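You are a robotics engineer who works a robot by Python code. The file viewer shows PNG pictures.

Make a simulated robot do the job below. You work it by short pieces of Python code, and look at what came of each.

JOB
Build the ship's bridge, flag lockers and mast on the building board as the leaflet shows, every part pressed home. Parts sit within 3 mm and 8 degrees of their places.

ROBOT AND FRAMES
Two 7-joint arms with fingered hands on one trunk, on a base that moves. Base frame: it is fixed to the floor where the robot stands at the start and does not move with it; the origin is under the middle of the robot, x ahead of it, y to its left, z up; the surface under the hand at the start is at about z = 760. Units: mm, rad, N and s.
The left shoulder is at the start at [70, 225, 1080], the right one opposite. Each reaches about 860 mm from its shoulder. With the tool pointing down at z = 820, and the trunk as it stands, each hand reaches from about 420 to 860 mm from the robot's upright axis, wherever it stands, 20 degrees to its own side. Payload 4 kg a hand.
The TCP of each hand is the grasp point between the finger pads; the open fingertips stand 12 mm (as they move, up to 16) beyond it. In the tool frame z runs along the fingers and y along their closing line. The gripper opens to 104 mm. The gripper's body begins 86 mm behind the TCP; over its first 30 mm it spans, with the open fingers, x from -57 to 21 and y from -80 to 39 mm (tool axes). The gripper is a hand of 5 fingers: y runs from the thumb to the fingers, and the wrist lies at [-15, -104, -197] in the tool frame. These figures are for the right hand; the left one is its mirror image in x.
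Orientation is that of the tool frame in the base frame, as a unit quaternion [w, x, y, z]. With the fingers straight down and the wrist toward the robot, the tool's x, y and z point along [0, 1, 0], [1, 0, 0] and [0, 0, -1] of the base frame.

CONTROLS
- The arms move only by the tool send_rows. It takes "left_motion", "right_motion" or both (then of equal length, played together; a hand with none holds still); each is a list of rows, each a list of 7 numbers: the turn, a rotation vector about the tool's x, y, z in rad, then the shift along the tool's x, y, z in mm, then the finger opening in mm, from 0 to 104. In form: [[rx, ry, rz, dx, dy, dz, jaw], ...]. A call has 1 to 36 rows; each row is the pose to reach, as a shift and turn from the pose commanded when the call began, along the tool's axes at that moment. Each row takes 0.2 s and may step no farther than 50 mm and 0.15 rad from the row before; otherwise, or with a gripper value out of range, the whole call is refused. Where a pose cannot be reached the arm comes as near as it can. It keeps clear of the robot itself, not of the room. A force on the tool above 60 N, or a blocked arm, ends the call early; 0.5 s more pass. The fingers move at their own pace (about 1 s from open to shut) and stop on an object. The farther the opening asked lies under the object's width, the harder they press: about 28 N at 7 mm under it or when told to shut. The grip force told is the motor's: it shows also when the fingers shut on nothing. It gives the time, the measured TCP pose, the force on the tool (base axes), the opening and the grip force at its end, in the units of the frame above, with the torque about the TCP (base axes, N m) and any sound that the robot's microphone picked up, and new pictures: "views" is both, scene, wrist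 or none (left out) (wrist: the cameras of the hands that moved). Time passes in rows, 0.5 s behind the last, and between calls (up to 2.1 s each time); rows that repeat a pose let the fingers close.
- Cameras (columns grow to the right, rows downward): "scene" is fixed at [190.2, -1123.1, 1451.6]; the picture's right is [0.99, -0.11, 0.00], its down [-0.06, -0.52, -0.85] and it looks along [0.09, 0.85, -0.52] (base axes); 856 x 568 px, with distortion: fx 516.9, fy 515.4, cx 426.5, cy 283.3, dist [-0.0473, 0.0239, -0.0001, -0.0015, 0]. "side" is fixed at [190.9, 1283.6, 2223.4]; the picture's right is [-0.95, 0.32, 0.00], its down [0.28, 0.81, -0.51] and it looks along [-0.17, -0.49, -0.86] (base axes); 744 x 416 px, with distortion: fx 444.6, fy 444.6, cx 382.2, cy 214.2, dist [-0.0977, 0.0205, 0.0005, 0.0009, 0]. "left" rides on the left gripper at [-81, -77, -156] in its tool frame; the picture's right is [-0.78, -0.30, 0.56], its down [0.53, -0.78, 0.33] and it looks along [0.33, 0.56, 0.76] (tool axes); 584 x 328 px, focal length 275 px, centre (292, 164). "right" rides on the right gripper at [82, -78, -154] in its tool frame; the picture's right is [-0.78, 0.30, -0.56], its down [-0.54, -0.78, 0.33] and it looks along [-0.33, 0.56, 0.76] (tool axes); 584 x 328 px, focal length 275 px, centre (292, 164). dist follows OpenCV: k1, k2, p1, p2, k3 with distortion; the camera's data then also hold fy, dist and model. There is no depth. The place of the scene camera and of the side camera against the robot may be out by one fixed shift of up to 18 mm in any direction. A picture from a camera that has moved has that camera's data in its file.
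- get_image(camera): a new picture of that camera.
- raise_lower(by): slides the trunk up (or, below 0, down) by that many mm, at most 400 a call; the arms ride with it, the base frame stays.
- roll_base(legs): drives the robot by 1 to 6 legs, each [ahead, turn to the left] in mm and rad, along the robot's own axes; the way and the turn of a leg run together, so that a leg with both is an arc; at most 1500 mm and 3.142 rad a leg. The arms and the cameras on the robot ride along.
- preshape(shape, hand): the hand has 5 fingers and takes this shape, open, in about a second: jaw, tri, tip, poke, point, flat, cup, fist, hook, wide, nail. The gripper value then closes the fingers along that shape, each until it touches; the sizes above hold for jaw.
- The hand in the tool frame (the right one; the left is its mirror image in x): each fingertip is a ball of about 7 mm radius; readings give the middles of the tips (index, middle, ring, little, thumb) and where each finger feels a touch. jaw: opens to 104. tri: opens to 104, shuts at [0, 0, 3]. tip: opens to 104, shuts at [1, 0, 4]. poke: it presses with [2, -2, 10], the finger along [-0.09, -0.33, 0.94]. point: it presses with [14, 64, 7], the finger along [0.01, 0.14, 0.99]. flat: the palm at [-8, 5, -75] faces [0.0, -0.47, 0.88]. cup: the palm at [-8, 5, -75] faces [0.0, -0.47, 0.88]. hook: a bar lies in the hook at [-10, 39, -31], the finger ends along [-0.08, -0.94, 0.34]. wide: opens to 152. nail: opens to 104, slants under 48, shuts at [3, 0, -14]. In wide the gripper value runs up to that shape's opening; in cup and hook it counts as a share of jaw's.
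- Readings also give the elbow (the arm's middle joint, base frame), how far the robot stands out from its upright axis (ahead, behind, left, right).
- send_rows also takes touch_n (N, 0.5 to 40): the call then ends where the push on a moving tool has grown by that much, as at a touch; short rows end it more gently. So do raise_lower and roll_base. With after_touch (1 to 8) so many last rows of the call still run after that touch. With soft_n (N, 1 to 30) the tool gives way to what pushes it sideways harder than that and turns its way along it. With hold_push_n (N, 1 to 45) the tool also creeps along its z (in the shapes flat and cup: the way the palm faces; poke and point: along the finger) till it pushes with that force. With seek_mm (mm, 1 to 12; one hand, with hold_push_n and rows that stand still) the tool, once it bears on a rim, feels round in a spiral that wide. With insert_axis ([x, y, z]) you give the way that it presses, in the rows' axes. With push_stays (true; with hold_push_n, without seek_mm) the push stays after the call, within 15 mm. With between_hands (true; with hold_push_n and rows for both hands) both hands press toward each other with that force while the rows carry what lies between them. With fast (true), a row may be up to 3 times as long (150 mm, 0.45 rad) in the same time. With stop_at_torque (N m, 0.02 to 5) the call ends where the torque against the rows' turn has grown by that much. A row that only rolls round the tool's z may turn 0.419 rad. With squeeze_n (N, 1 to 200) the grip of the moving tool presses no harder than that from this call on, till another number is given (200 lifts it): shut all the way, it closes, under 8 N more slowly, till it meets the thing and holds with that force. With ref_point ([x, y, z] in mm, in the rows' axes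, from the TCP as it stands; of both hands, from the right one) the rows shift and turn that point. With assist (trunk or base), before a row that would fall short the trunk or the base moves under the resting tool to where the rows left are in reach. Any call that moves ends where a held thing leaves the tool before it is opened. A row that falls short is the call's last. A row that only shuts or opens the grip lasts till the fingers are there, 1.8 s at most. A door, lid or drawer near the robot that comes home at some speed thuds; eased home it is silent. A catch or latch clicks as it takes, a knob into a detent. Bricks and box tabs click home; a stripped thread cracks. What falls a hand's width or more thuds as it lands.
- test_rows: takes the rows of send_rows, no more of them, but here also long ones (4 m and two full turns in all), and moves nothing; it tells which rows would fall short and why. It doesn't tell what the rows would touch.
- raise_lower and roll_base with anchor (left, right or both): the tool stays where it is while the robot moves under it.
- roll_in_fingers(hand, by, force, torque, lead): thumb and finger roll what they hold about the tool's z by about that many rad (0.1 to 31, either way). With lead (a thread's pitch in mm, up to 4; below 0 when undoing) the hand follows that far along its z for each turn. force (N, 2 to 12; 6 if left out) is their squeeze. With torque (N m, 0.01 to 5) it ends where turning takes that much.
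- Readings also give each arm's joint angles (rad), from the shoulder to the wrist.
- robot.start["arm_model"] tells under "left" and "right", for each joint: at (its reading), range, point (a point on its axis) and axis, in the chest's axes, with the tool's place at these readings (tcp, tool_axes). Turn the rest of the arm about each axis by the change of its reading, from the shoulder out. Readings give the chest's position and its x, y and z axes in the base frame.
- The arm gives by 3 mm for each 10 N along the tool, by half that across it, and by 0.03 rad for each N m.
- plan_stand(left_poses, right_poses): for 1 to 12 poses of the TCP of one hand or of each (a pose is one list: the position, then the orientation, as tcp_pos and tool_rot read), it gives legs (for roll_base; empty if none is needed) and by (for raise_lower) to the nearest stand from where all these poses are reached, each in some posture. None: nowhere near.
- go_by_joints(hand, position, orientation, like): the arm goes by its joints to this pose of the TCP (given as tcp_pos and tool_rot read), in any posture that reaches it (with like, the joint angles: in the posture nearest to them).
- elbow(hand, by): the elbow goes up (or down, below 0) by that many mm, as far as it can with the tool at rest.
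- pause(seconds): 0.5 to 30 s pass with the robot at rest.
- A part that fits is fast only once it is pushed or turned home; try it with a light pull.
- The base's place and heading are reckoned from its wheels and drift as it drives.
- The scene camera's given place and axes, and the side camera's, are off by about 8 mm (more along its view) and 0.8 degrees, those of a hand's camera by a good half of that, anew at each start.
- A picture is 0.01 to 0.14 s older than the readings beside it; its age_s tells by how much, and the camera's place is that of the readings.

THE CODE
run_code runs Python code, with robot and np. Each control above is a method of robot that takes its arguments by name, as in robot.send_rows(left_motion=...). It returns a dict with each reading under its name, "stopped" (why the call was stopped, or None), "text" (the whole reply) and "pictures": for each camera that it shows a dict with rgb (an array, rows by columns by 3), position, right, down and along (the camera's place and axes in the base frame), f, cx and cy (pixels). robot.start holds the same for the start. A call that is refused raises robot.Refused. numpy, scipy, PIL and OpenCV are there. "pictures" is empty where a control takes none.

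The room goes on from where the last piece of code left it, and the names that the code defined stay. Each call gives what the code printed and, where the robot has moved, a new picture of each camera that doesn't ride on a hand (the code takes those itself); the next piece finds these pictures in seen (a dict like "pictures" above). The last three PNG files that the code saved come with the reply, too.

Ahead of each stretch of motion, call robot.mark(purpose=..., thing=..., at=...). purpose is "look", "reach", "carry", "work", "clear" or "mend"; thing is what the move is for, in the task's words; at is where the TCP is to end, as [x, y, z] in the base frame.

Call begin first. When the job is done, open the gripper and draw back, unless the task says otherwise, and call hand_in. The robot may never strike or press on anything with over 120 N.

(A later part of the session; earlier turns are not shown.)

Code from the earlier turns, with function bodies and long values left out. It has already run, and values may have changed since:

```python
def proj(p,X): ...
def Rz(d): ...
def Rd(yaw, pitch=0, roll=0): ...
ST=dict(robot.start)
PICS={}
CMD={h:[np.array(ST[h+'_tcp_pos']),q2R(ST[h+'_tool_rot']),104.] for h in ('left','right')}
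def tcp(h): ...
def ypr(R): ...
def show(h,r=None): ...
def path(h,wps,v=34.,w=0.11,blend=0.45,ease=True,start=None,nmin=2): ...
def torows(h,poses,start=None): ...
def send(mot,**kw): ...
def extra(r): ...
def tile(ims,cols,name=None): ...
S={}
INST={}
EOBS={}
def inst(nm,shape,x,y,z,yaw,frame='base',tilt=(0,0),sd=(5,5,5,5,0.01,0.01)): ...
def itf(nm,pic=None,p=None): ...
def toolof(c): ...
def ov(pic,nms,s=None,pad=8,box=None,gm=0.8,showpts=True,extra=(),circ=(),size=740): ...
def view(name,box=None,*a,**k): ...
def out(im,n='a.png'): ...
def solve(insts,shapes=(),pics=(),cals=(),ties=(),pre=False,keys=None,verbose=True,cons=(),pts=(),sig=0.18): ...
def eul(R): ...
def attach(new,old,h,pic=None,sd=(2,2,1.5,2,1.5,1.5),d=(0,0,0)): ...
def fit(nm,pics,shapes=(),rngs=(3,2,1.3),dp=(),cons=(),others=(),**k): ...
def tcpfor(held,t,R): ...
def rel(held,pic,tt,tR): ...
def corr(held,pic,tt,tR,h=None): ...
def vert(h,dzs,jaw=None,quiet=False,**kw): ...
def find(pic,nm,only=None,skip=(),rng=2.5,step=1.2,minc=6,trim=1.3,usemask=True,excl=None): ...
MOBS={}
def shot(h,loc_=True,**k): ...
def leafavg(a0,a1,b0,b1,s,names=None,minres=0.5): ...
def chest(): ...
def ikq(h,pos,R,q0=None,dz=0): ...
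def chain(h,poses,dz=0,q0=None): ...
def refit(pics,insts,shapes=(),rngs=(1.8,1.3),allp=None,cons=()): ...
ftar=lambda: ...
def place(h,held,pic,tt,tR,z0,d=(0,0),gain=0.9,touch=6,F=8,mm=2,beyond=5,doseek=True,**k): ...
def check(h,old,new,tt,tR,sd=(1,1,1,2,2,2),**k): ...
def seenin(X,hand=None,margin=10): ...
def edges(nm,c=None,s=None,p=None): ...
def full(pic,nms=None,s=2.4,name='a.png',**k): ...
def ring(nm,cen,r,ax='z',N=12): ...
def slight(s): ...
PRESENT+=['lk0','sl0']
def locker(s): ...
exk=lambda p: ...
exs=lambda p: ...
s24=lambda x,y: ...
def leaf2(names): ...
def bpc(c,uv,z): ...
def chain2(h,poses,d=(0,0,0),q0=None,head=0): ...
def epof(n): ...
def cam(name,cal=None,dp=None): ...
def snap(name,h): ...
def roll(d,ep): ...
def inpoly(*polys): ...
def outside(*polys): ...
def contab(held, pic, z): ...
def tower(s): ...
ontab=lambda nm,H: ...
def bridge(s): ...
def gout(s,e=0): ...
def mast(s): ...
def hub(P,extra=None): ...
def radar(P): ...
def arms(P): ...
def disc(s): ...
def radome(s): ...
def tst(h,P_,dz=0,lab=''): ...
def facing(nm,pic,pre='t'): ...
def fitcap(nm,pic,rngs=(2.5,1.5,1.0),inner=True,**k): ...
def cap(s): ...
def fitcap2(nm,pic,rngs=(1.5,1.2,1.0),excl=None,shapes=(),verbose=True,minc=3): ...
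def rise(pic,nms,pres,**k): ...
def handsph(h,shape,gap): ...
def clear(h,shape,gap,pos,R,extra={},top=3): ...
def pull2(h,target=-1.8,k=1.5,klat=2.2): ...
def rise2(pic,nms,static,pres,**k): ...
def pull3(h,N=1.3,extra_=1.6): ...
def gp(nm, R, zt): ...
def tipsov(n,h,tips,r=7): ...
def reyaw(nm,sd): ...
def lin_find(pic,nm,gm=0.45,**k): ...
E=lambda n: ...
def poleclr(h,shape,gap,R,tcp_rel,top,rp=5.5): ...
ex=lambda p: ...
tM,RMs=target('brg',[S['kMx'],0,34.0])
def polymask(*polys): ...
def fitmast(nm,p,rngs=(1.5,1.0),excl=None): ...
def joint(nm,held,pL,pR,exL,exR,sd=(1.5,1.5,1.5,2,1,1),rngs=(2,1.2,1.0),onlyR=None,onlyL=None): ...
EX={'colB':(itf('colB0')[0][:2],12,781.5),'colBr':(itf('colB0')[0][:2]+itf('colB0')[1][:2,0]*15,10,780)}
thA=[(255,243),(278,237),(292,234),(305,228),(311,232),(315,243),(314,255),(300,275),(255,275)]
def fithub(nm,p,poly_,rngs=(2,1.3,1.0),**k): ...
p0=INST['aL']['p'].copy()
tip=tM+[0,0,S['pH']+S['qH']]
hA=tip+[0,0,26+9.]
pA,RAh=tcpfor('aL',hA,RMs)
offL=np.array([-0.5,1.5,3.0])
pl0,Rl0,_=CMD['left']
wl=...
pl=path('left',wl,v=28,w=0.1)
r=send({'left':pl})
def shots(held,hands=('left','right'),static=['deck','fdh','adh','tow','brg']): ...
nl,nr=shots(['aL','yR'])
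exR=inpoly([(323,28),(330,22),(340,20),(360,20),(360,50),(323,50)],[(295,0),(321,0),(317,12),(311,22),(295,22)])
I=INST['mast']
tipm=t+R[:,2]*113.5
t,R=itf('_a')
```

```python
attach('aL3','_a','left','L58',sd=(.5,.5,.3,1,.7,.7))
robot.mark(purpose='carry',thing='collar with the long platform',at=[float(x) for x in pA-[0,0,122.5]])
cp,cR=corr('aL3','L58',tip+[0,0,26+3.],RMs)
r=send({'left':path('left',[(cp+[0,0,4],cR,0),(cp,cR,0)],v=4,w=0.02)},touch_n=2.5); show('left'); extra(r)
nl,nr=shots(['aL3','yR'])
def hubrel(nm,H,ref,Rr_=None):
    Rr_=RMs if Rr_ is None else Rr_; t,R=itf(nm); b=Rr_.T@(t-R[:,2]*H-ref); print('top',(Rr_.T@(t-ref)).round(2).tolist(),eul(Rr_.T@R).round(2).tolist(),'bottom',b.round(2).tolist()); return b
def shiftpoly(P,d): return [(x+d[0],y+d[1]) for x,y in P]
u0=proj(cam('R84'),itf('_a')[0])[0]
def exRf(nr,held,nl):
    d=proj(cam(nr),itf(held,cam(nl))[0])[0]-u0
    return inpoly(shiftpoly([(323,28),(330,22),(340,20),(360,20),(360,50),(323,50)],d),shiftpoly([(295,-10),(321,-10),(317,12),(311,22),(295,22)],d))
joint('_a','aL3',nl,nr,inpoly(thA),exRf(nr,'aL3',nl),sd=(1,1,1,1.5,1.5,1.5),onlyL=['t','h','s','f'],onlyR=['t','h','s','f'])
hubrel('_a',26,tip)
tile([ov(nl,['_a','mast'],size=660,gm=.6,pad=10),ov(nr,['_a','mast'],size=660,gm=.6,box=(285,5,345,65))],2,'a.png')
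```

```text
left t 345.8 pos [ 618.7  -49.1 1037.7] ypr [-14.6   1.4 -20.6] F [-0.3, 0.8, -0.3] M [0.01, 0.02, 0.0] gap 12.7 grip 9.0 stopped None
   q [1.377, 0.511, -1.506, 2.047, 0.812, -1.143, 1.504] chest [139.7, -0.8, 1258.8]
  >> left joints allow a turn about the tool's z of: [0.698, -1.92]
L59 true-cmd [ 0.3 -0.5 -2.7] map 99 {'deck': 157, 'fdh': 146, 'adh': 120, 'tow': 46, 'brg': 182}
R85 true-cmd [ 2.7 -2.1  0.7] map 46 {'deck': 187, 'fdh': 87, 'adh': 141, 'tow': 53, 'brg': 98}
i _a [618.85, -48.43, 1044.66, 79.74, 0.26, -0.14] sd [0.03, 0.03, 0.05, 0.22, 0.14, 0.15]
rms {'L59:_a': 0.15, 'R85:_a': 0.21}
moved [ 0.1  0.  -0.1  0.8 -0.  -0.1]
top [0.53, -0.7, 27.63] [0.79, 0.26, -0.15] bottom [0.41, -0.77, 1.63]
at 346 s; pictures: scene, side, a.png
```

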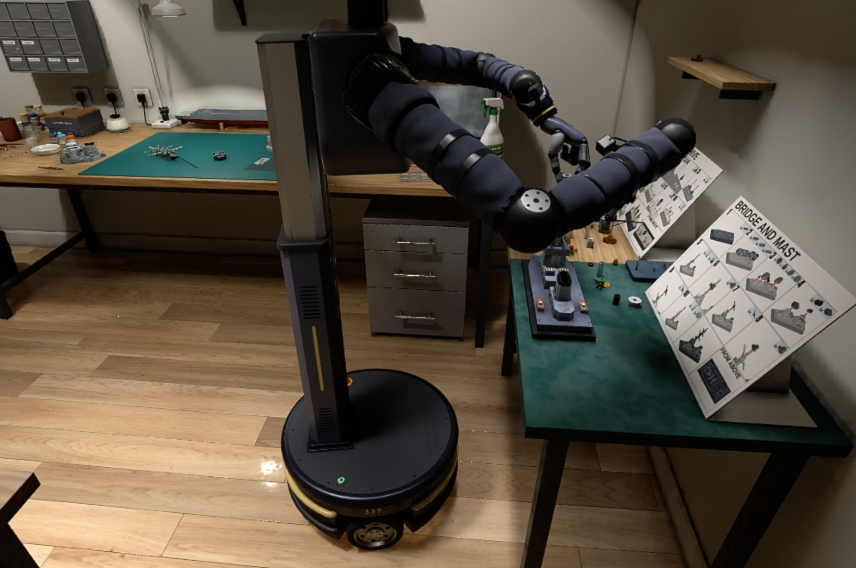

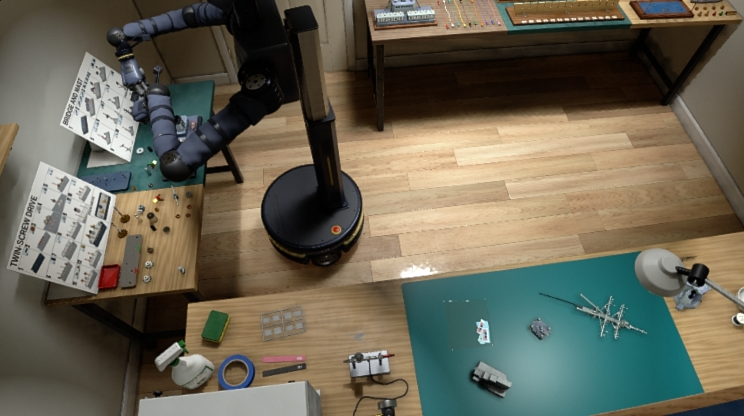

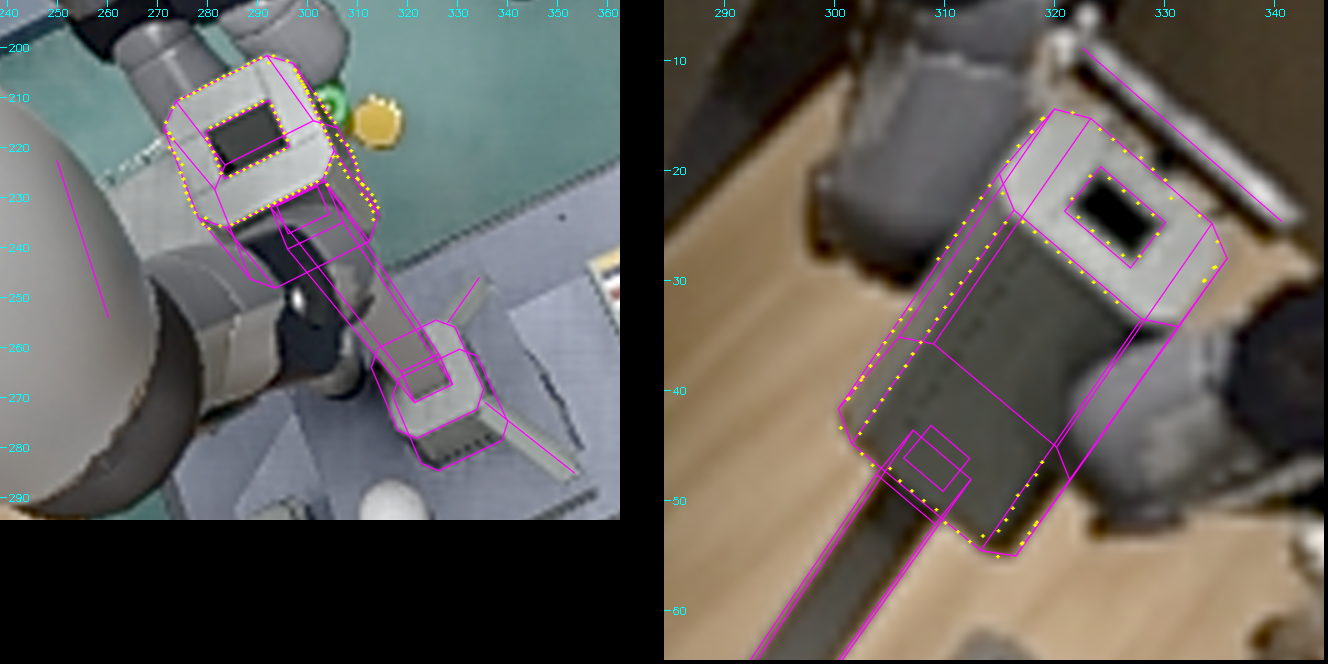

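```python
attach('aL4','_a','left',nl,sd=(.5,.5,.3,1,.7,.7))
robot.mark(purpose='carry',thing='collar with the long platform',at=[float(x) for x in pA-[0,0,122.5]])
cp,cR=corr('aL4',nl,tip+RMs@[-0.05,-0.1,26+1.4],RMs@Rz(0.3))
ps=[(cp,cR,0)]+[(cp-[0,0,d],cR,0) for d in(0.5,2,4,7,11,16,21,26,31,35)]
r=send({'left':ps},touch_n=3); show('left'); extra(r); print(ST['left_fingertips'],r.get('left_touch'))
nl,nr=shots(['aL4','yR'])
joint('_a','aL4',nl,nr,inpoly(thA),exRf(nr,'aL4',nl),sd=(1,1,1,1.5,1.5,1.5),onlyL=['t','s','f'],onlyR=['t','s','f'])
hubrel('_a',26,tip)
tile([ov(nl,['_a','mast'],size=660,gm=.6,pad=10),ov(nr,['_a','mast'],size=660,gm=.6,box=(250,25,345,120))],2,'a.png')
```

```text
left t 348.4 pos [ 618.   -48.6 1002.1] ypr [-15.3   1.4 -20. ] F [-0.9, 0.7, 0.6] M [-0.01, 0.03, 0.01] gap 12.7 grip 9.4 stopped None
   q [1.307, 0.504, -1.541, 2.023, 0.726, -1.107, 1.503] chest [139.7, -0.9, 1258.9]
  >> left joints allow a turn about the tool's z of: [0.698, -1.92]
[[-8.6, 11.8, 3.8], [8.9, 13.2, 4.9], [25.2, -4.1, -65.9], [36.8, -6.0, -69.4], [0.0, -16.1, 3.2]] [[-5.7, 8.9, 2.4], [7.6, 7.9, 4.1], None, None, [0.0, -11.5, 3.3]]
L60 true-cmd [ 0.2 -1.1 -3.1] map 99 {'deck': 156, 'fdh': 136, 'adh': 124, 'tow': 52, 'brg': 196}
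R86 true-cmd [ 2.8 -2.2  0.6] map 46 {'deck': 189, 'fdh': 87, 'adh': 141, 'tow': 53, 'brg': 97}
i _a [618.15, -49.46, 1008.84, 78.28, -0.58, -0.5] sd [0.04, 0.03, 0.07, 0.22, 0.13, 0.2]
rms {'L60:_a': 0.11, 'R86:_a': 0.17}
moved [ 0.1  0.1 -0.2 -0.9 -0.3 -0.4]
top [-0.61, -0.21, -8.19] [-0.67, -0.59, -0.5] bottom [-0.35, -0.44, -34.19]
at 348 s; pictures: scene, side, a.png
```

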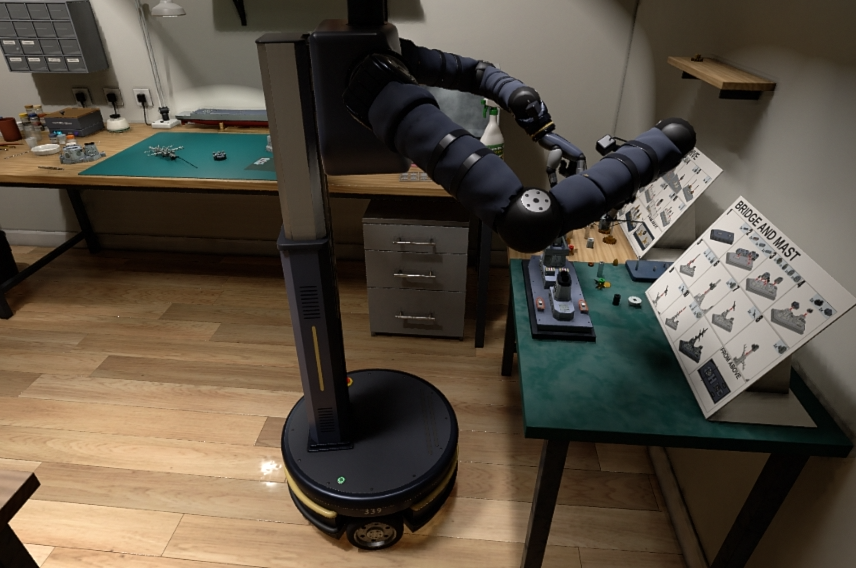

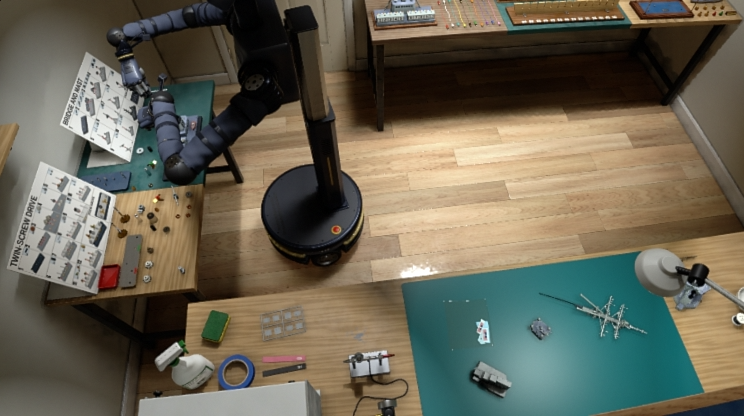

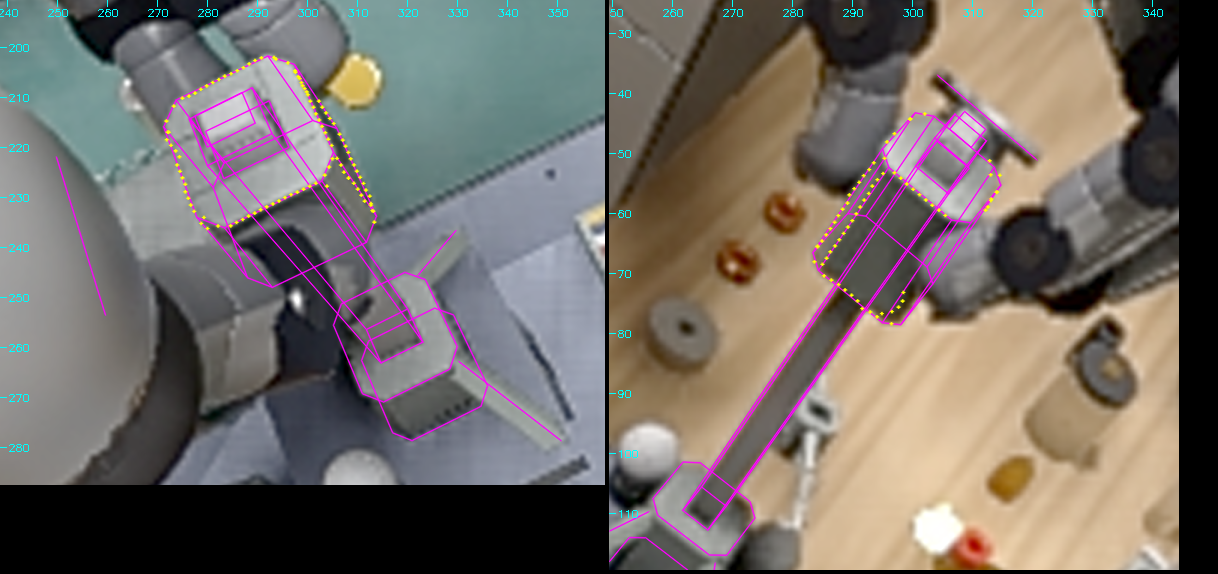

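```python
attach('aL5','_a','left',nl,sd=(.5,.5,.3,1,.7,.7))
t,R=itf('_a'); p,Rc,_=CMD['left']; q=p+RMs@[0.5,0.2,0]
ps=path('left',[(q-[0,0,8],Rc,0),(q-[0,0,62],Rc,0)],v=5,ease=False)
r=send({'left':ps},touch_n=3); show('left'); extra(r); print(ST['left_fingertips'],r.get('left_touch'))
nl,nr=shots(['aL5','yR'])
joint('_a','aL5',nl,nr,inpoly(thA,[(250,170),(285,170),(296,215),(275,232),(250,232)]),exRf(nr,'aL5',nl),sd=(1,1,1,1.5,1.5,1.5),onlyL=['t','s','f'],onlyR=['t','s','f'])
hubrel('_a',26,tM)
def masttip(nr,excl=None):
    I=INST['mast']; INST['_m']=dict(I,p=I['p'].copy(),p0=I['p'].copy(),sd=np.array([.2,.2,.15,.3,1,1]))
    sv=list(PICS[nr]['present']); PICS[nr]['present']=[x for x in sv if x!='mast']
    fit('_m',[nr],rngs=(1.5,1.0),minc=5,usemask=False,only=['v','Q'],excl=excl); PICS[nr]['present']=sv
    t,R=itf('_m'); print('pole tip',(RMs.T@(t+R[:,2]*113.5-tip)).round(2))
masttip(nr,excl=lambda p:p[:,1]>75)
tile([ov(nl,['_a','mast'],size=660,gm=.6,pad=10),ov(nr,['_a','mast'],size=660,gm=.6,box=(240,25,345,130))],2,'a.png')
```

```text
left t 351.4 pos [618.1 -48.7 940.4] ypr [-15.3   1.4 -20. ] F [-0.4, 0.6, -0.4] M [0.05, -0.01, 0.03] gap 13.3 grip 8.3 stopped None
   q [1.18, 0.496, -1.602, 1.948, 0.569, -1.014, 1.517] chest [140.2, -1.1, 1262.7]
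  >> left joints allow a turn about the tool's z of: [4.363, -2.094]
[[-8.9, 12.6, 4.4], [8.9, 13.2, 4.9], [25.2, -4.1, -65.9], [36.8, -6.0, -69.4], [0.0, -16.1, 3.2]] [[-5.7, 8.6, 3.0], [7.6, 7.4, 4.3], None, None, [-0.5, -10.0, 3.0]]
L61 true-cmd [ 0.4 -1.2 -3.2] map 110 {'deck': 132, 'fdh': 140, 'adh': 131, 'tow': 66, 'brg': 208}
R87 true-cmd [ 2.8 -2.4  0.6] map 46 {'deck': 188, 'fdh': 87, 'adh': 141, 'tow': 53, 'brg': 99}
i _a [618.41, -49.05, 946.81, 79.69, -0.12, 0.75] sd [0.05, 0.04, 0.1, 0.25, 0.14, 0.24]
rms {'L61:_a': 0.12, 'R87:_a': 0.29}
moved [ 0.1 -0.1  0.1  1.4  0.5  1.2]
top [-0.17, -0.38, 43.26] [0.74, -0.13, 0.75] bottom [-0.12, -0.04, 17.26]
i _m [618.36, -48.85, 903.59, 79.15, 0.24, -0.12] sd [0.18, 0.2, 0.15, 0.27, 0.21, 0.11]
rms {'R87:_m': 0.16}
pole tip [ 0.5 -0.1  0.1]
at 351 s; pictures: scene, side, a.png
```

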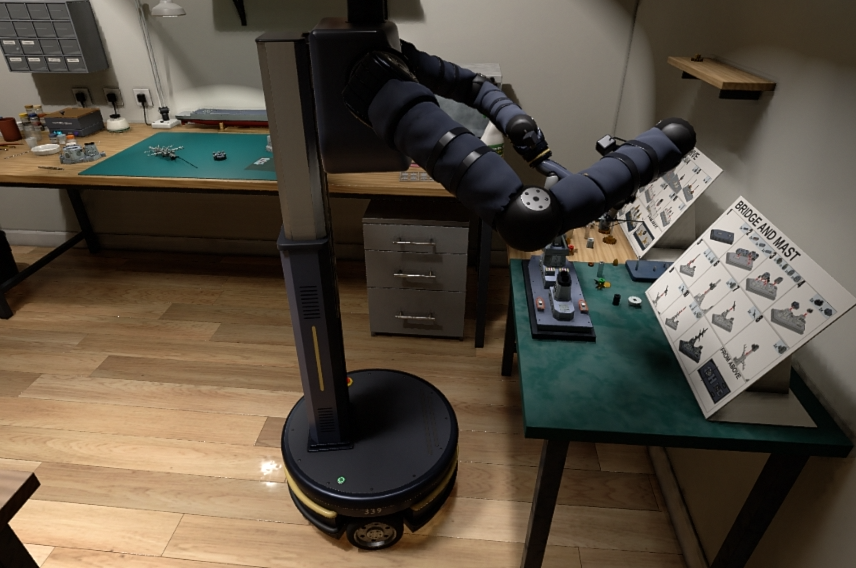

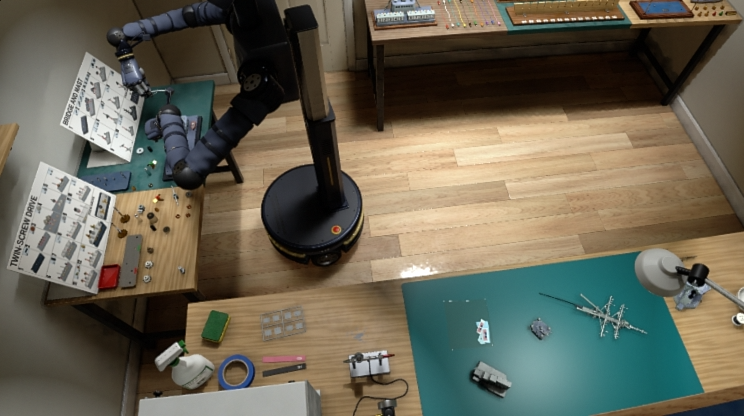

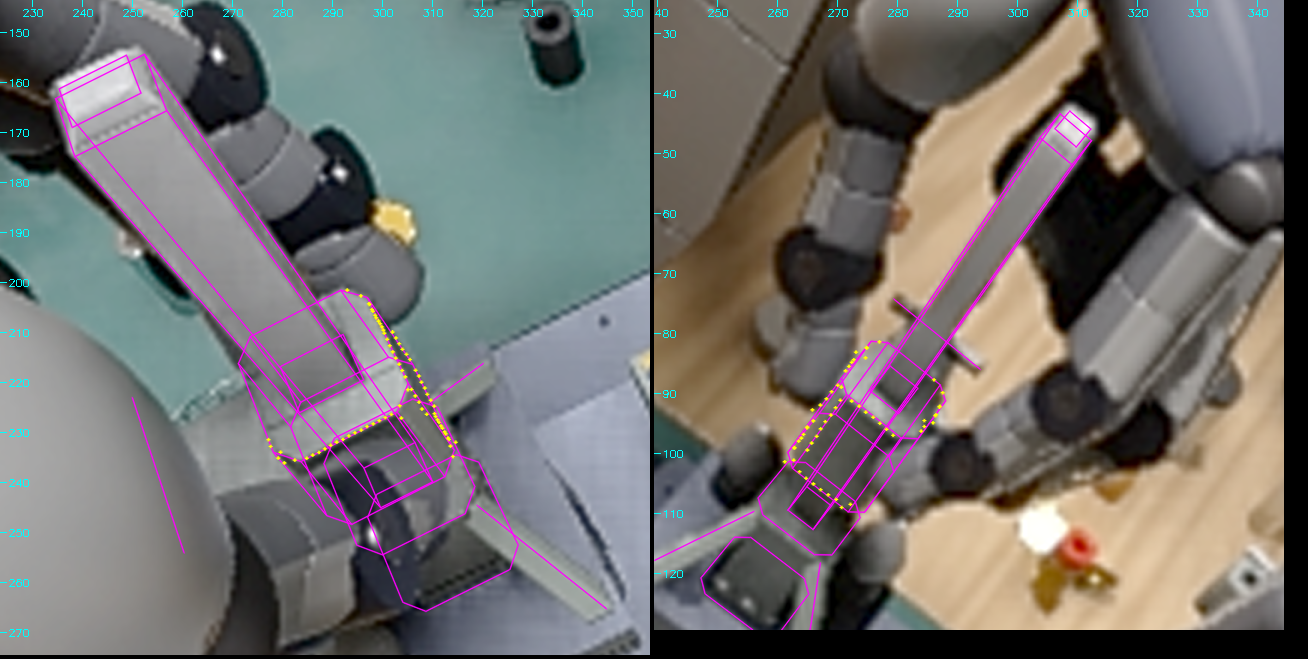

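```python
robot.mark(purpose='work',thing='collar with the long platform',at=[float(x) for x in pA-[0,0,122.5]])
p,Rc,_=CMD['left']; q=p+RMs@[0.0,0.2,0]
ps=[(q-[0,0,d],Rc,0) for d in(4,8.5,12.5,15,16.7,18.2,19.7,21.2,22.7,24)]
r=send({'left':ps},touch_n=6); show('left'); extra(r); print(ST['left_fingertips'],r.get('left_touch'))
nl,nr=shots(['aL5','yR'])
joint('_a','aL5',nl,nr,inpoly(thA,[(250,170),(285,170),(296,215),(275,232),(250,232)]),exRf(nr,'aL5',nl),sd=(1,1,1,1.5,1.5,1.5),onlyL=['t','s','f'],onlyR=['t','s'])
hubrel('_a',26,tM); masttip(nr,excl=lambda p:p[:,1]>85)
tile([ov(nl,['_a','mast'],size=660,gm=.6,pad=10),ov(nr,['_a','mast','brg'],size=660,gm=.6,box=(225,25,345,150))],2,'a.png')
```

```text
STOPPED: stopped in row 10 (left hand): the force on the tool changed by as much as was asked; the commanded pose now lies on the row's line, as far along as the tool got
left t 353.9 pos [617.2 -49.  921.5] ypr [-15.3   1.4 -20. ] F [-0.2, 0.7, 1.4] M [-0.02, -0.05, -0.01] gap 13.8 grip 12.5 stopped stopped in row 10 (left hand): the force on the tool changed by as much as was asked; the commanded pose now lies on the row's line, as far along as the tool got
   q [1.159, 0.49, -1.627, 1.923, 0.532, -0.986, 1.531] chest [139.3, -0.8, 1260.7]
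  >> left joints allow a turn about the tool's z of: [4.363, -2.094]
  >> stopped in row 10 (left hand): the force on the tool changed by as much as was asked; the commanded pose now lies on the row's line, as far along as the tool got
[[-9.2, 11.7, 3.6], [7.9, 11.7, 3.9], [25.2, -4.1, -65.9], [36.8, -6.0, -69.4], [0.3, -15.3, 2.9]] [[-6.2, 9.3, 3.1], [8.2, 7.4, 3.5], None, None, [0.3, -9.5, 3.2]]
L62 true-cmd [ 0.2 -1.3  2.6] map 101 {'deck': 127, 'fdh': 140, 'adh': 133, 'tow': 74, 'brg': 214}
R88 true-cmd [ 2.4 -2.2  0.8] map 47 {'deck': 188, 'fdh': 87, 'adh': 141, 'tow': 54, 'brg': 98}
i _a [618.1, -48.97, 929.09, 79.77, -1.2, 1.74] sd [0.05, 0.04, 0.13, 0.26, 0.15, 0.27]
rms {'L62:_a': 0.17, 'R88:_a': 0.21}
moved [ 0.2  0.1  0.5  1.5 -0.6  2.2]
top [-0.15, -0.07, 25.53] [0.82, -1.21, 1.74] bottom [0.39, 0.72, -0.45]
i _m [618.26, -48.83, 903.59, 79.15, 0.36, -0.26] sd [0.15, 0.2, 0.15, 0.27, 0.21, 0.1]
rms {'R88:_m': 0.13}
pole tip [0.7 0.3 0.1]
at 354 s; pictures: scene, side, a.png
```

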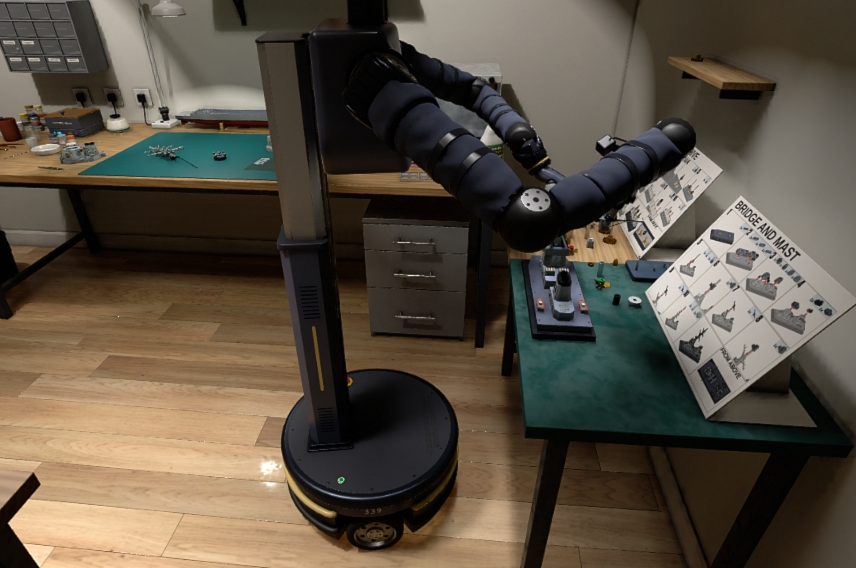

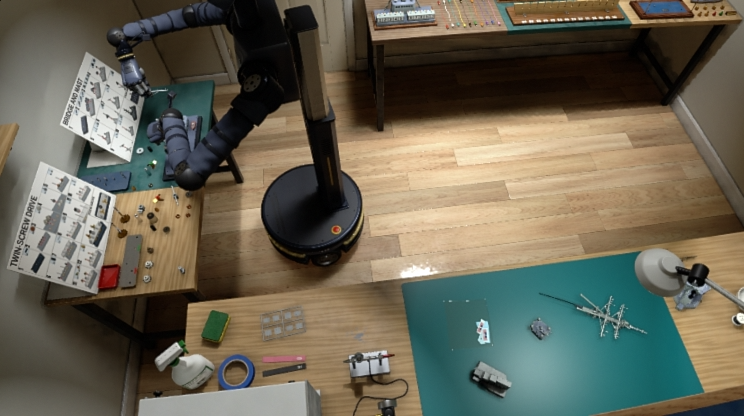

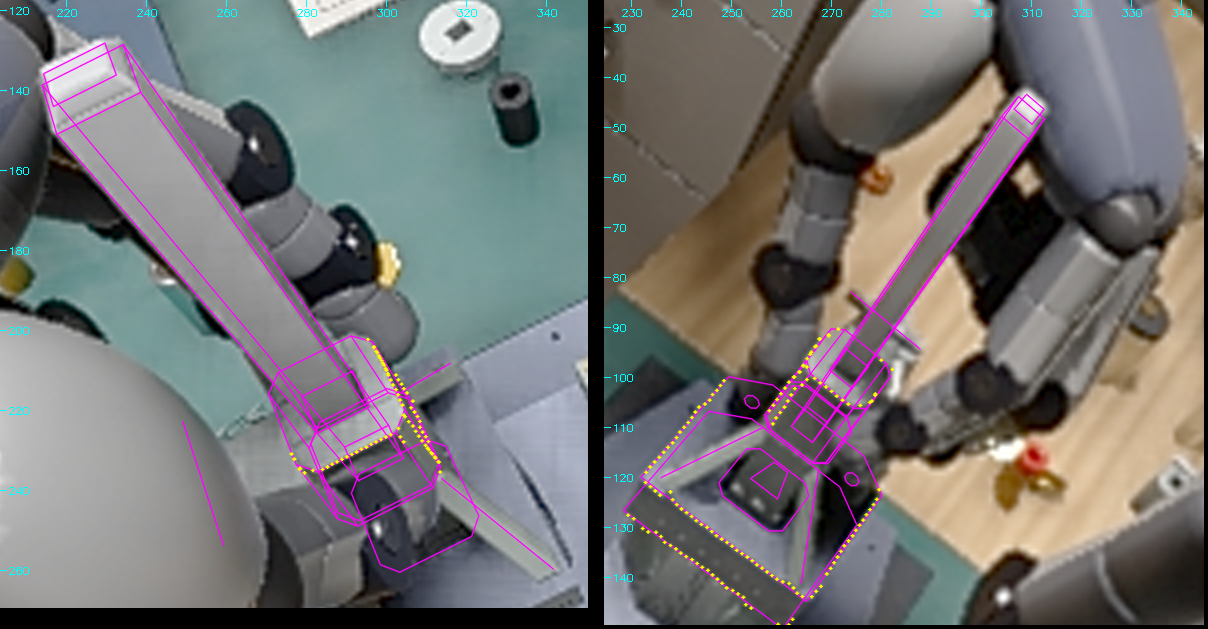

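```python
CMD['left'][0]=CMD['left'][0]+[0,0,5.7]
r=vert('left',[-1.5,-3,-4.5,-6,-7.5,-8.5,-8.5,-8.5],touch_n=12); print(ST['left_fingertips'],r.get('left_touch'))
nl,nr=shots(['aL5','yR'])
joint('_a','aL5',nl,nr,inpoly(thA,[(250,170),(285,170),(296,215),(275,232),(250,232)]),exRf(nr,'aL5',nl),sd=(1,1,1,1.5,1.5,1.5),onlyL=['t','s','f'],onlyR=['t','s'])
hubrel('_a',26,tM); masttip(nr,excl=lambda p:p[:,1]>85)
tile([view(nl,(262,190,345,270),8,gm=.6),view(nr,(240,80,300,140),11,gm=.5)],2,'a.png')
```

```text
left t 355.6 pos [618.1 -49.4 920.3] F [-0.7, 2.1, 12.6] mean [0.37, 1.29, 12.57] M [0.0, 0.04, -0.02] gap 14.4 grip 11.8
[[-9.2, 11.7, 3.6], [8.6, 13.2, 2.3], [25.2, -4.1, -65.9], [37.3, -4.6, -71.0], [-0.9, -15.0, 3.1]] [[-5.6, 9.4, 3.1], [8.9, 9.2, 3.4], None, None, [-0.2, -10.5, 2.8]]
L63 true-cmd [ 0.  -1.7  3.8] map 102 {'deck': 128, 'fdh': 139, 'adh': 133, 'tow': 75, 'brg': 167}
R89 true-cmd [ 1.7 -1.9  1.3] map 47 {'deck': 188, 'fdh': 87, 'adh': 141, 'tow': 53, 'brg': 101}
i _a [616.97, -48.83, 927.94, 79.64, 0.53, -2.66] sd [0.07, 0.04, 0.15, 0.29, 0.2, 0.31]
rms {'L63:_a': 0.19, 'R89:_a': 0.42}
moved [-0.6  0.7  1.   1.4  0.9 -1.8]
top [-0.23, 1.06, 24.38] [0.69, 0.52, -2.66] bottom [-0.45, -0.15, -1.59]
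i _m [618.31, -48.84, 903.59, 79.18, 0.34, -0.11] sd [0.16, 0.2, 0.15, 0.27, 0.21, 0.1]
rms {'R89:_m': 0.14}
pole tip [ 0.7 -0.   0.1]
at 356 s; pictures: scene, side, a.png
```

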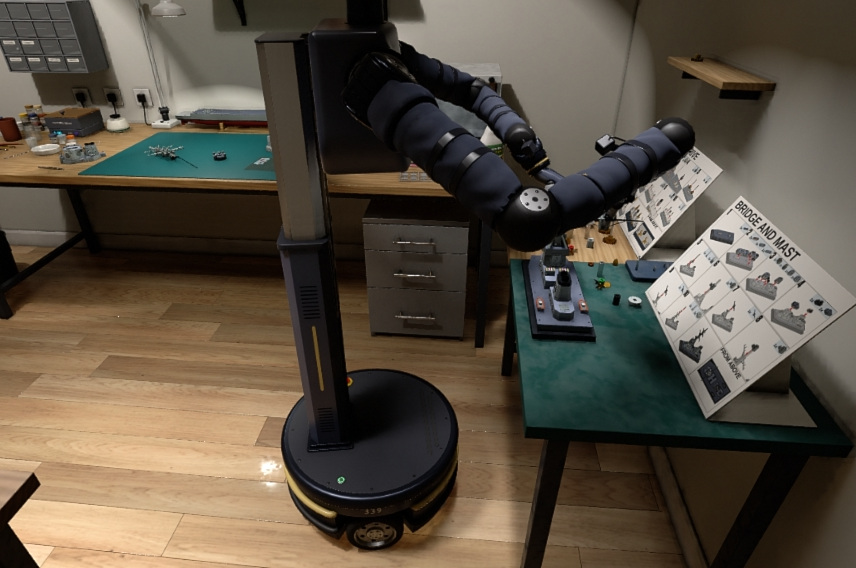

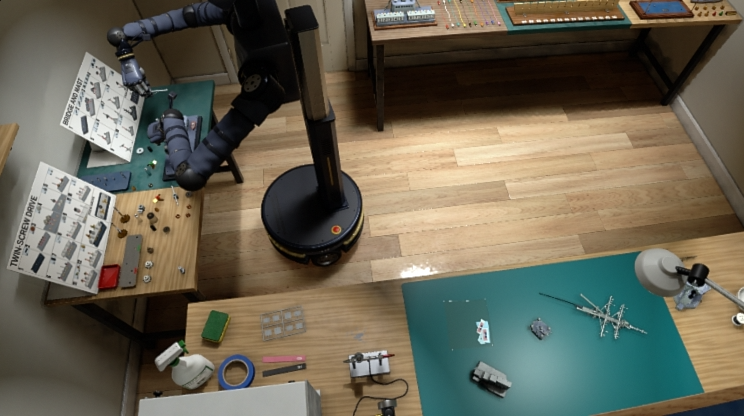

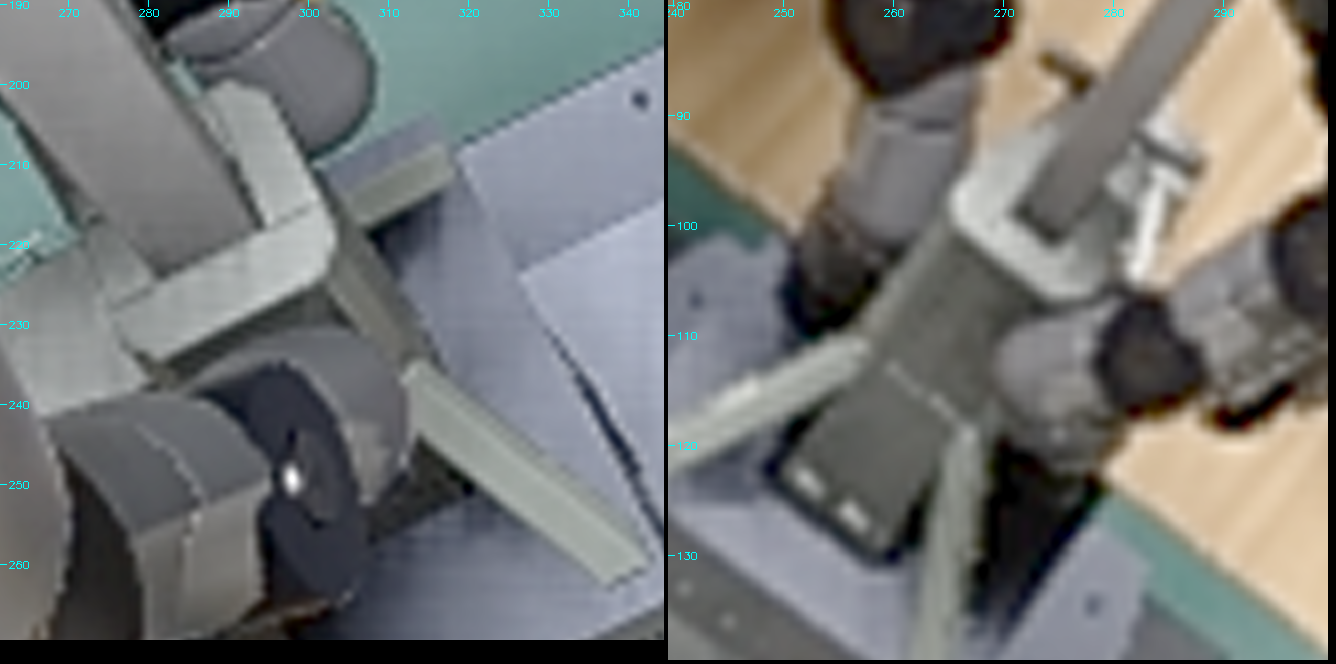

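```python
a=leafavg(105,215,85,175,6.3); b=leafavg(205,320,85,175,6.3)
tile([a,b],2,'a.png')
a=leafavg(305,420,85,175,6); b=leafavg(0,110,0,90,6)
tile([a,b],2,'b.png')
a=leafavg(205,320,0,90,6); b=leafavg(310,420,0,90,6)
tile([a,b],2,'c.png')
```

```text
[('R2', np.float64(0.67)), ('R3', np.float64(0.95)), ('R9', np.float64(0.63)), ('R10', np.float64(0.63)), ('R11', np.float64(0.63)), ('R12', np.float64(0.63)), ('R13', np.float64(0.63)), ('R22', np.float64(0.87)), ('R26', np.float64(0.88)), ('R47', np.float64(0.54)), ('R48', np.float64(0.55)), ('R55', np.float64(0.56)), ('R56', np.float64(0.56)), ('R57', np.float64(0.58)), ('R58', np.float64(0.58)), ('R59', np.float64(0.57)), ('R60', np.float64(0.58)), ('R61', np.float64(0.58)), ('R62', np.float64(0.57)), ('R63', np.float64(0.57))]
[('R4', np.float64(1.06)), ('R9', np.float64(0.53)), ('R10', np.float64(0.53)), ('R11', np.float64(0.53)), ('R12', np.float64(0.53)), ('R13', np.float64(0.53)), ('R29', np.float64(0.74))]
[('R4', np.float64(0.99)), ('R16', np.float64(0.53)), ('R19', np.float64(0.56)), ('R20', np.float64(0.57)), ('R29', np.float64(0.62)), ('R30', np.float64(0.62)), ('R33', np.float64(0.58)), ('R34', np.float64(0.58)), ('R35', np.float64(0.59))]
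[('R1', np.float64(0.52)), ('R2', np.float64(0.68)), ('R3', np.float64(0.96)), ('R69', np.float64(0.67))]
[('R19', np.float64(0.61)), ('R20', np.float64(0.62)), ('R49', np.float64(0.69)), ('R51', np.float64(0.69)), ('R54', np.float64(0.64))]
[('R4', np.float64(0.93)), ('R20', np.float64(0.52)), ('R40', np.float64(1.09)), ('R41', np.float64(1.3)), ('R76', np.float64(0.7)), ('R77', np.float64(0.7))]
at 356 s; pictures: a.png, b.png, c.png
```

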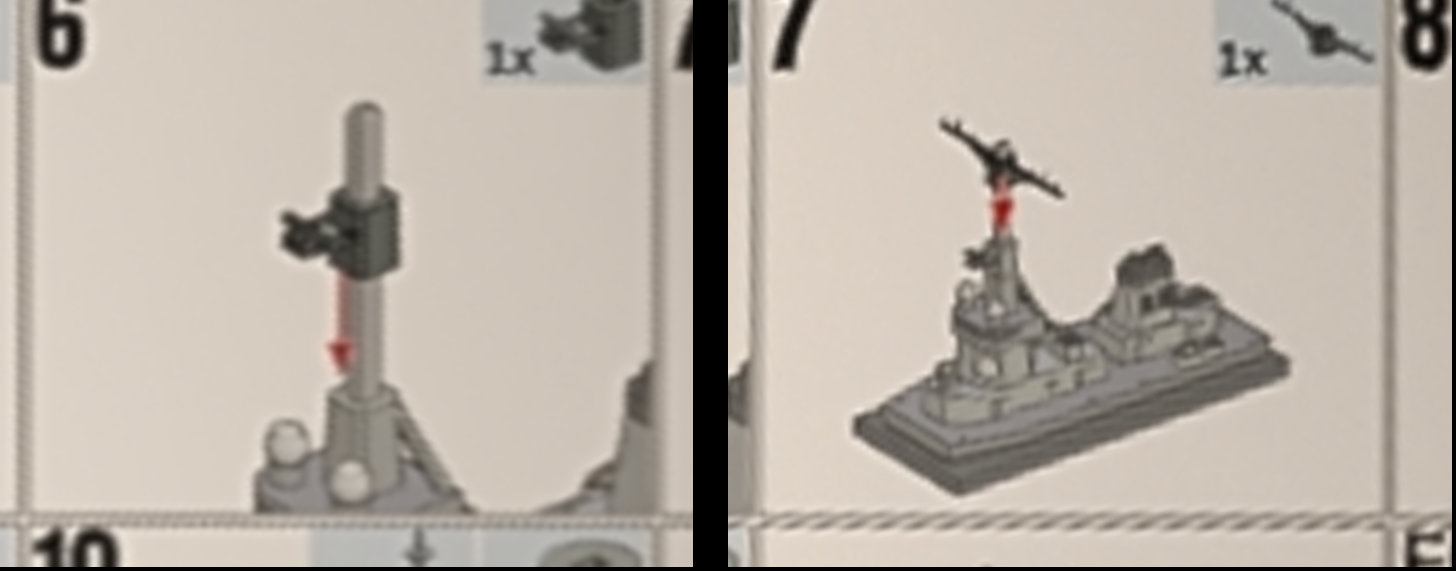

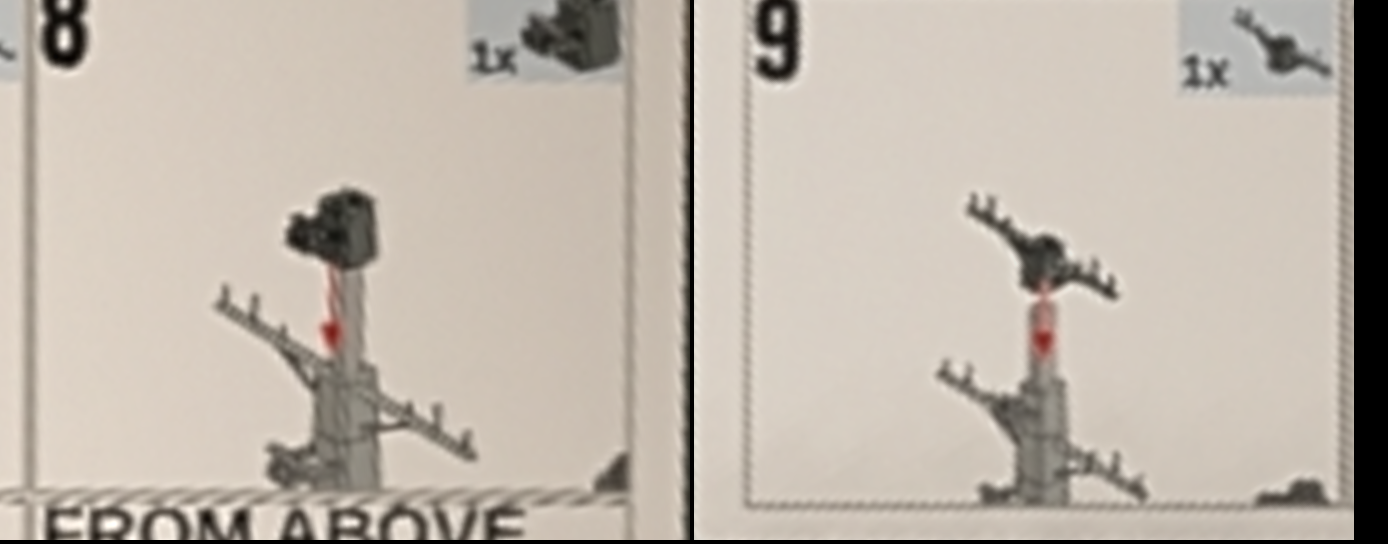

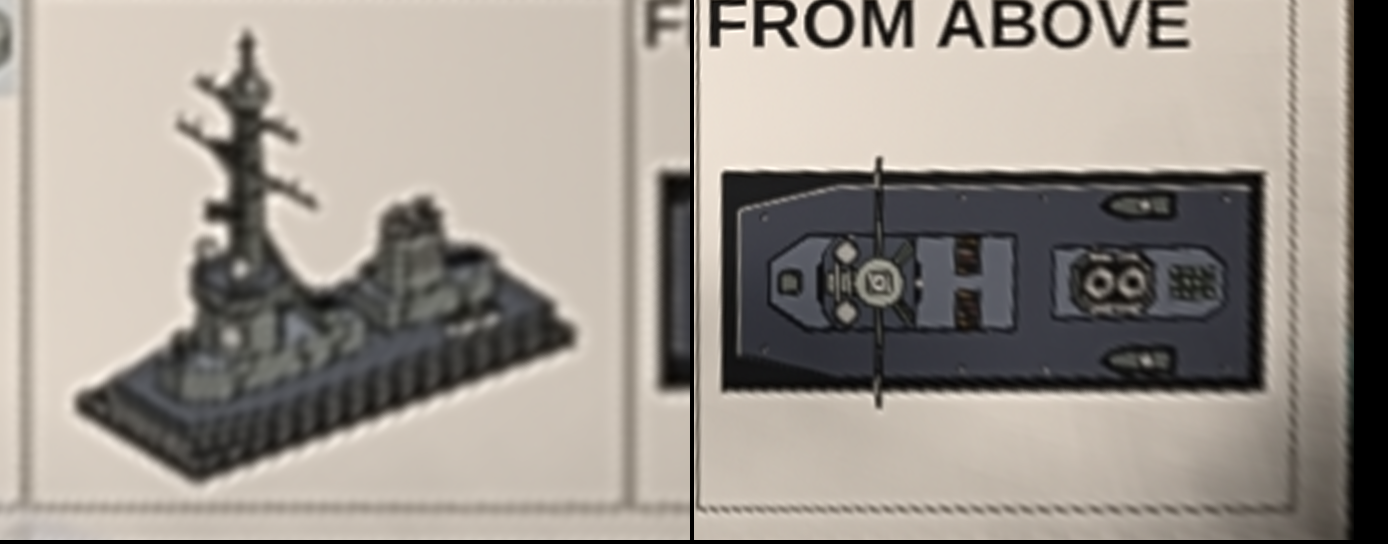

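```python
robot.mark(purpose='work',thing='collar with the long platform',at=[float(x) for x in pA-[0,0,122.5]])
r=vert('left',[3,5.5,7,7,7]); F=r['left_mean force'][2]; z0=tcp('left')[0][2]
dz=max(F,0)/1.6+0.9; print('next',dz)
r=vert('left',[dz*0.6,dz,dz,dz]); print('rose',tcp('left')[0][2]-z0)
nl,nr=shots(['aL5','yR'])
joint('_a','aL5',nl,nr,inpoly(thA,[(250,170),(285,170),(296,215),(275,232),(250,232)]),exRf(nr,'aL5',nl),sd=(.5,.5,2,1,.5,.5),onlyL=['t','s','f'],onlyR=['t','s'])
hubrel('_a',26,tM)
tile([view(nl,(262,190,345,270),8,gm=.6),view(nr,(240,80,300,140),11,gm=.5)],2,'a.png')
```

```text
left t 357.1 pos [618.1 -49.3 920.6] F [0.6, -1.4, 3.0] mean [0.0, -0.61, 2.14] M [0.01, -0.01, -0.03] gap 13.5 grip 11.6
next 2.2375
left t 358.0 pos [617.9 -49.  924.6] F [-0.9, 0.2, -0.5] mean [-0.67, -0.5, -0.5] M [0.02, -0.06, 0.02] gap 12.4 grip 8.4
rose 4.0
L64 true-cmd [ 0.1 -1.  -2.2] map 103 {'deck': 129, 'fdh': 139, 'adh': 133, 'tow': 73, 'brg': 214}
R90 true-cmd [ 2.7 -2.3  0.7] map 46 {'deck': 187, 'fdh': 87, 'adh': 141, 'tow': 55, 'brg': 97}
i _a [618.37, -48.54, 930.69, 78.59, 0.18, 0.93] sd [0.05, 0.04, 0.12, 0.26, 0.15, 0.25]
rms {'L64:_a': 0.18, 'R90:_a': 0.22}
moved [0.7 0.2 0.5 0.3 0.8 1.4]
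top [0.33, -0.25, 27.14] [-0.36, 0.18, 0.93] bottom [0.25, 0.17, 1.14]
at 358 s; pictures: scene, side, a.png
```

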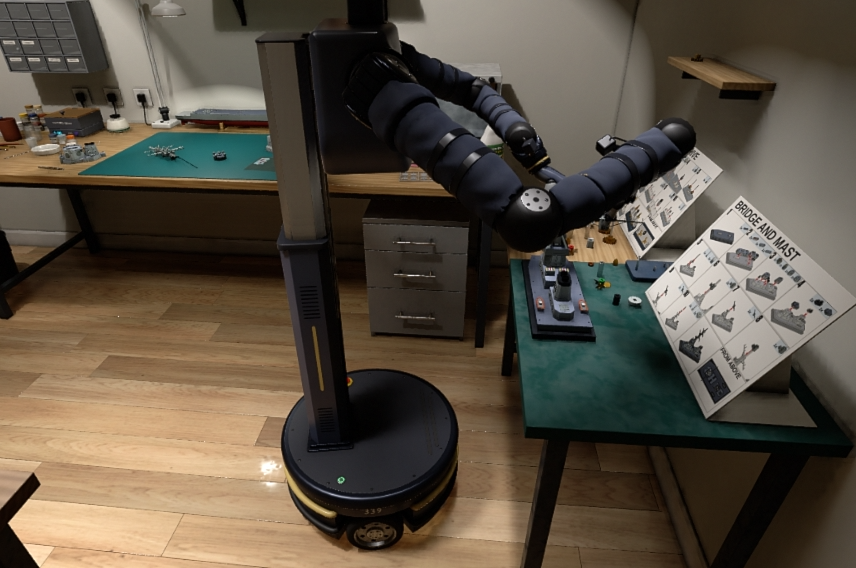

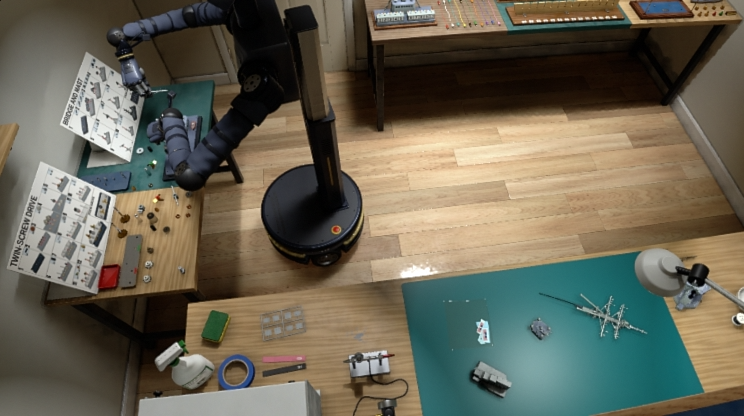

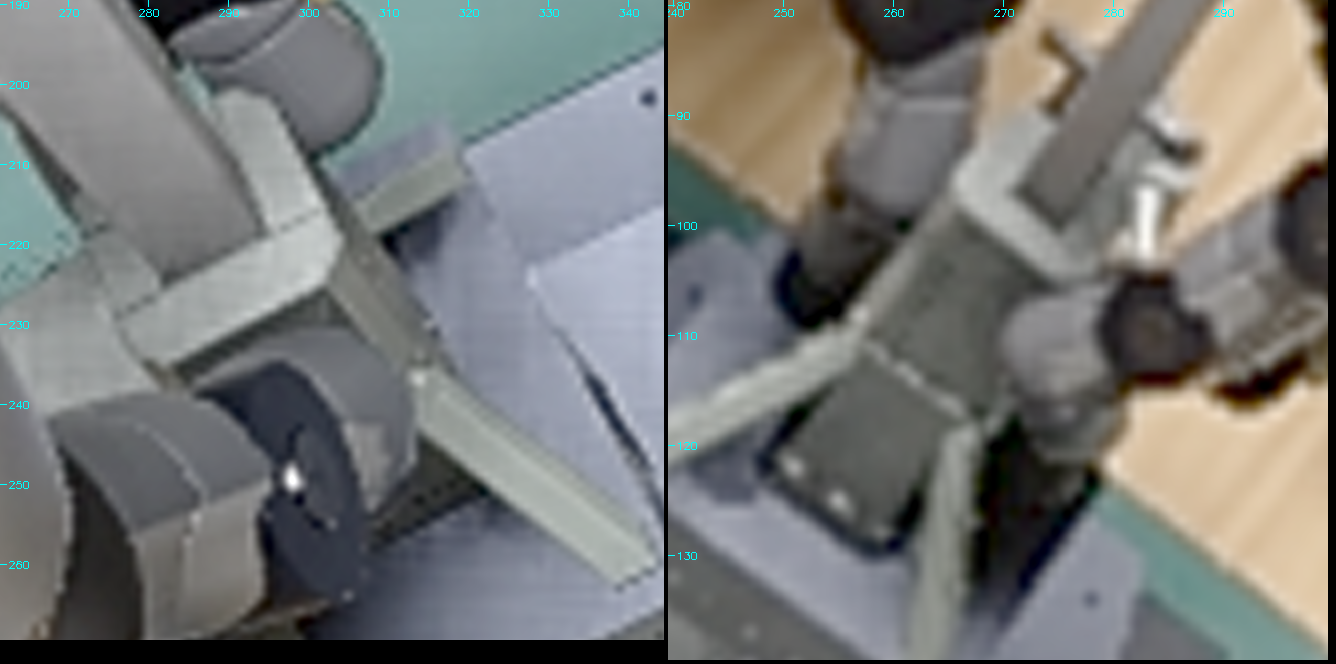

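```python
robot.mark(purpose='work',thing='collar with the long platform',at=[float(x) for x in pA-[0,0,122.5]])
r=vert('left',[1.5,4,8,11],touch_n=2.5)
if not r['stopped']:
    CMD['left'][0]=CMD['left'][0]+RMs@[0,0.0,0]
    r=vert('left',[-4,-8,-10.5,-12.5,-14.5,-16.5,-18.5,-20,-20,-20],touch_n=14); print(ST['left_fingertips'],r.get('left_touch'))
nl,nr=shots(['aL5','yR'])
joint('_a','aL5',nl,nr,inpoly(thA,[(250,170),(285,170),(296,215),(275,232),(250,232)]),exRf(nr,'aL5',nl),sd=(.5,.5,2,1,.5,.5),onlyL=['t','s','f'],onlyR=['t','s'])
hubrel('_a',26,tM)
tile([view(nl,(262,190,345,270),8,gm=.6),view(nr,(240,80,300,140),11,gm=.5)],2,'a.png')
```

```text
left t 359.3 pos [619.3 -48.1 933.8] F [0.0, -0.3, -0.3] mean None M [-0.02, -0.02, -0.02] gap 12.5 grip 8.4
left t 361.4 pos [618.6 -50.6 920.3] F [0.2, -0.4, 12.0] mean [-0.36, 0.07, 11.35] M [0.01, -0.01, -0.06] gap 14.6 grip 12.1
[[-7.4, 12.3, 2.8], [8.2, 13.3, 2.5], [25.2, -4.1, -65.9], [37.3, -4.6, -71.0], [-0.8, -15.2, 3.2]] [[-6.3, 8.8, 2.6], [9.3, 7.6, 3.3], None, None, [0.1, -9.8, 2.8]]
L65 true-cmd [ 0.1 -2.2  3.4] map 102 {'deck': 126, 'fdh': 140, 'adh': 133, 'tow': 74, 'brg': 211}
R91 true-cmd [ 1.9 -2.3  1. ] map 47 {'deck': 189, 'fdh': 87, 'adh': 140, 'tow': 54, 'brg': 96}
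i _a [617.63, -48.84, 928.36, 81.29, 1.05, -0.85] sd [0.06, 0.04, 0.13, 0.26, 0.17, 0.25]
rms {'L65:_a': 0.24, 'R91:_a': 0.25}
moved [-0.1  1.1  1.6  3.2  1.4  0. ]
top [-0.11, 0.42, 24.81] [2.34, 1.05, -0.86] bottom [-0.57, 0.01, -1.19]
at 361 s; pictures: scene, side, a.png
```

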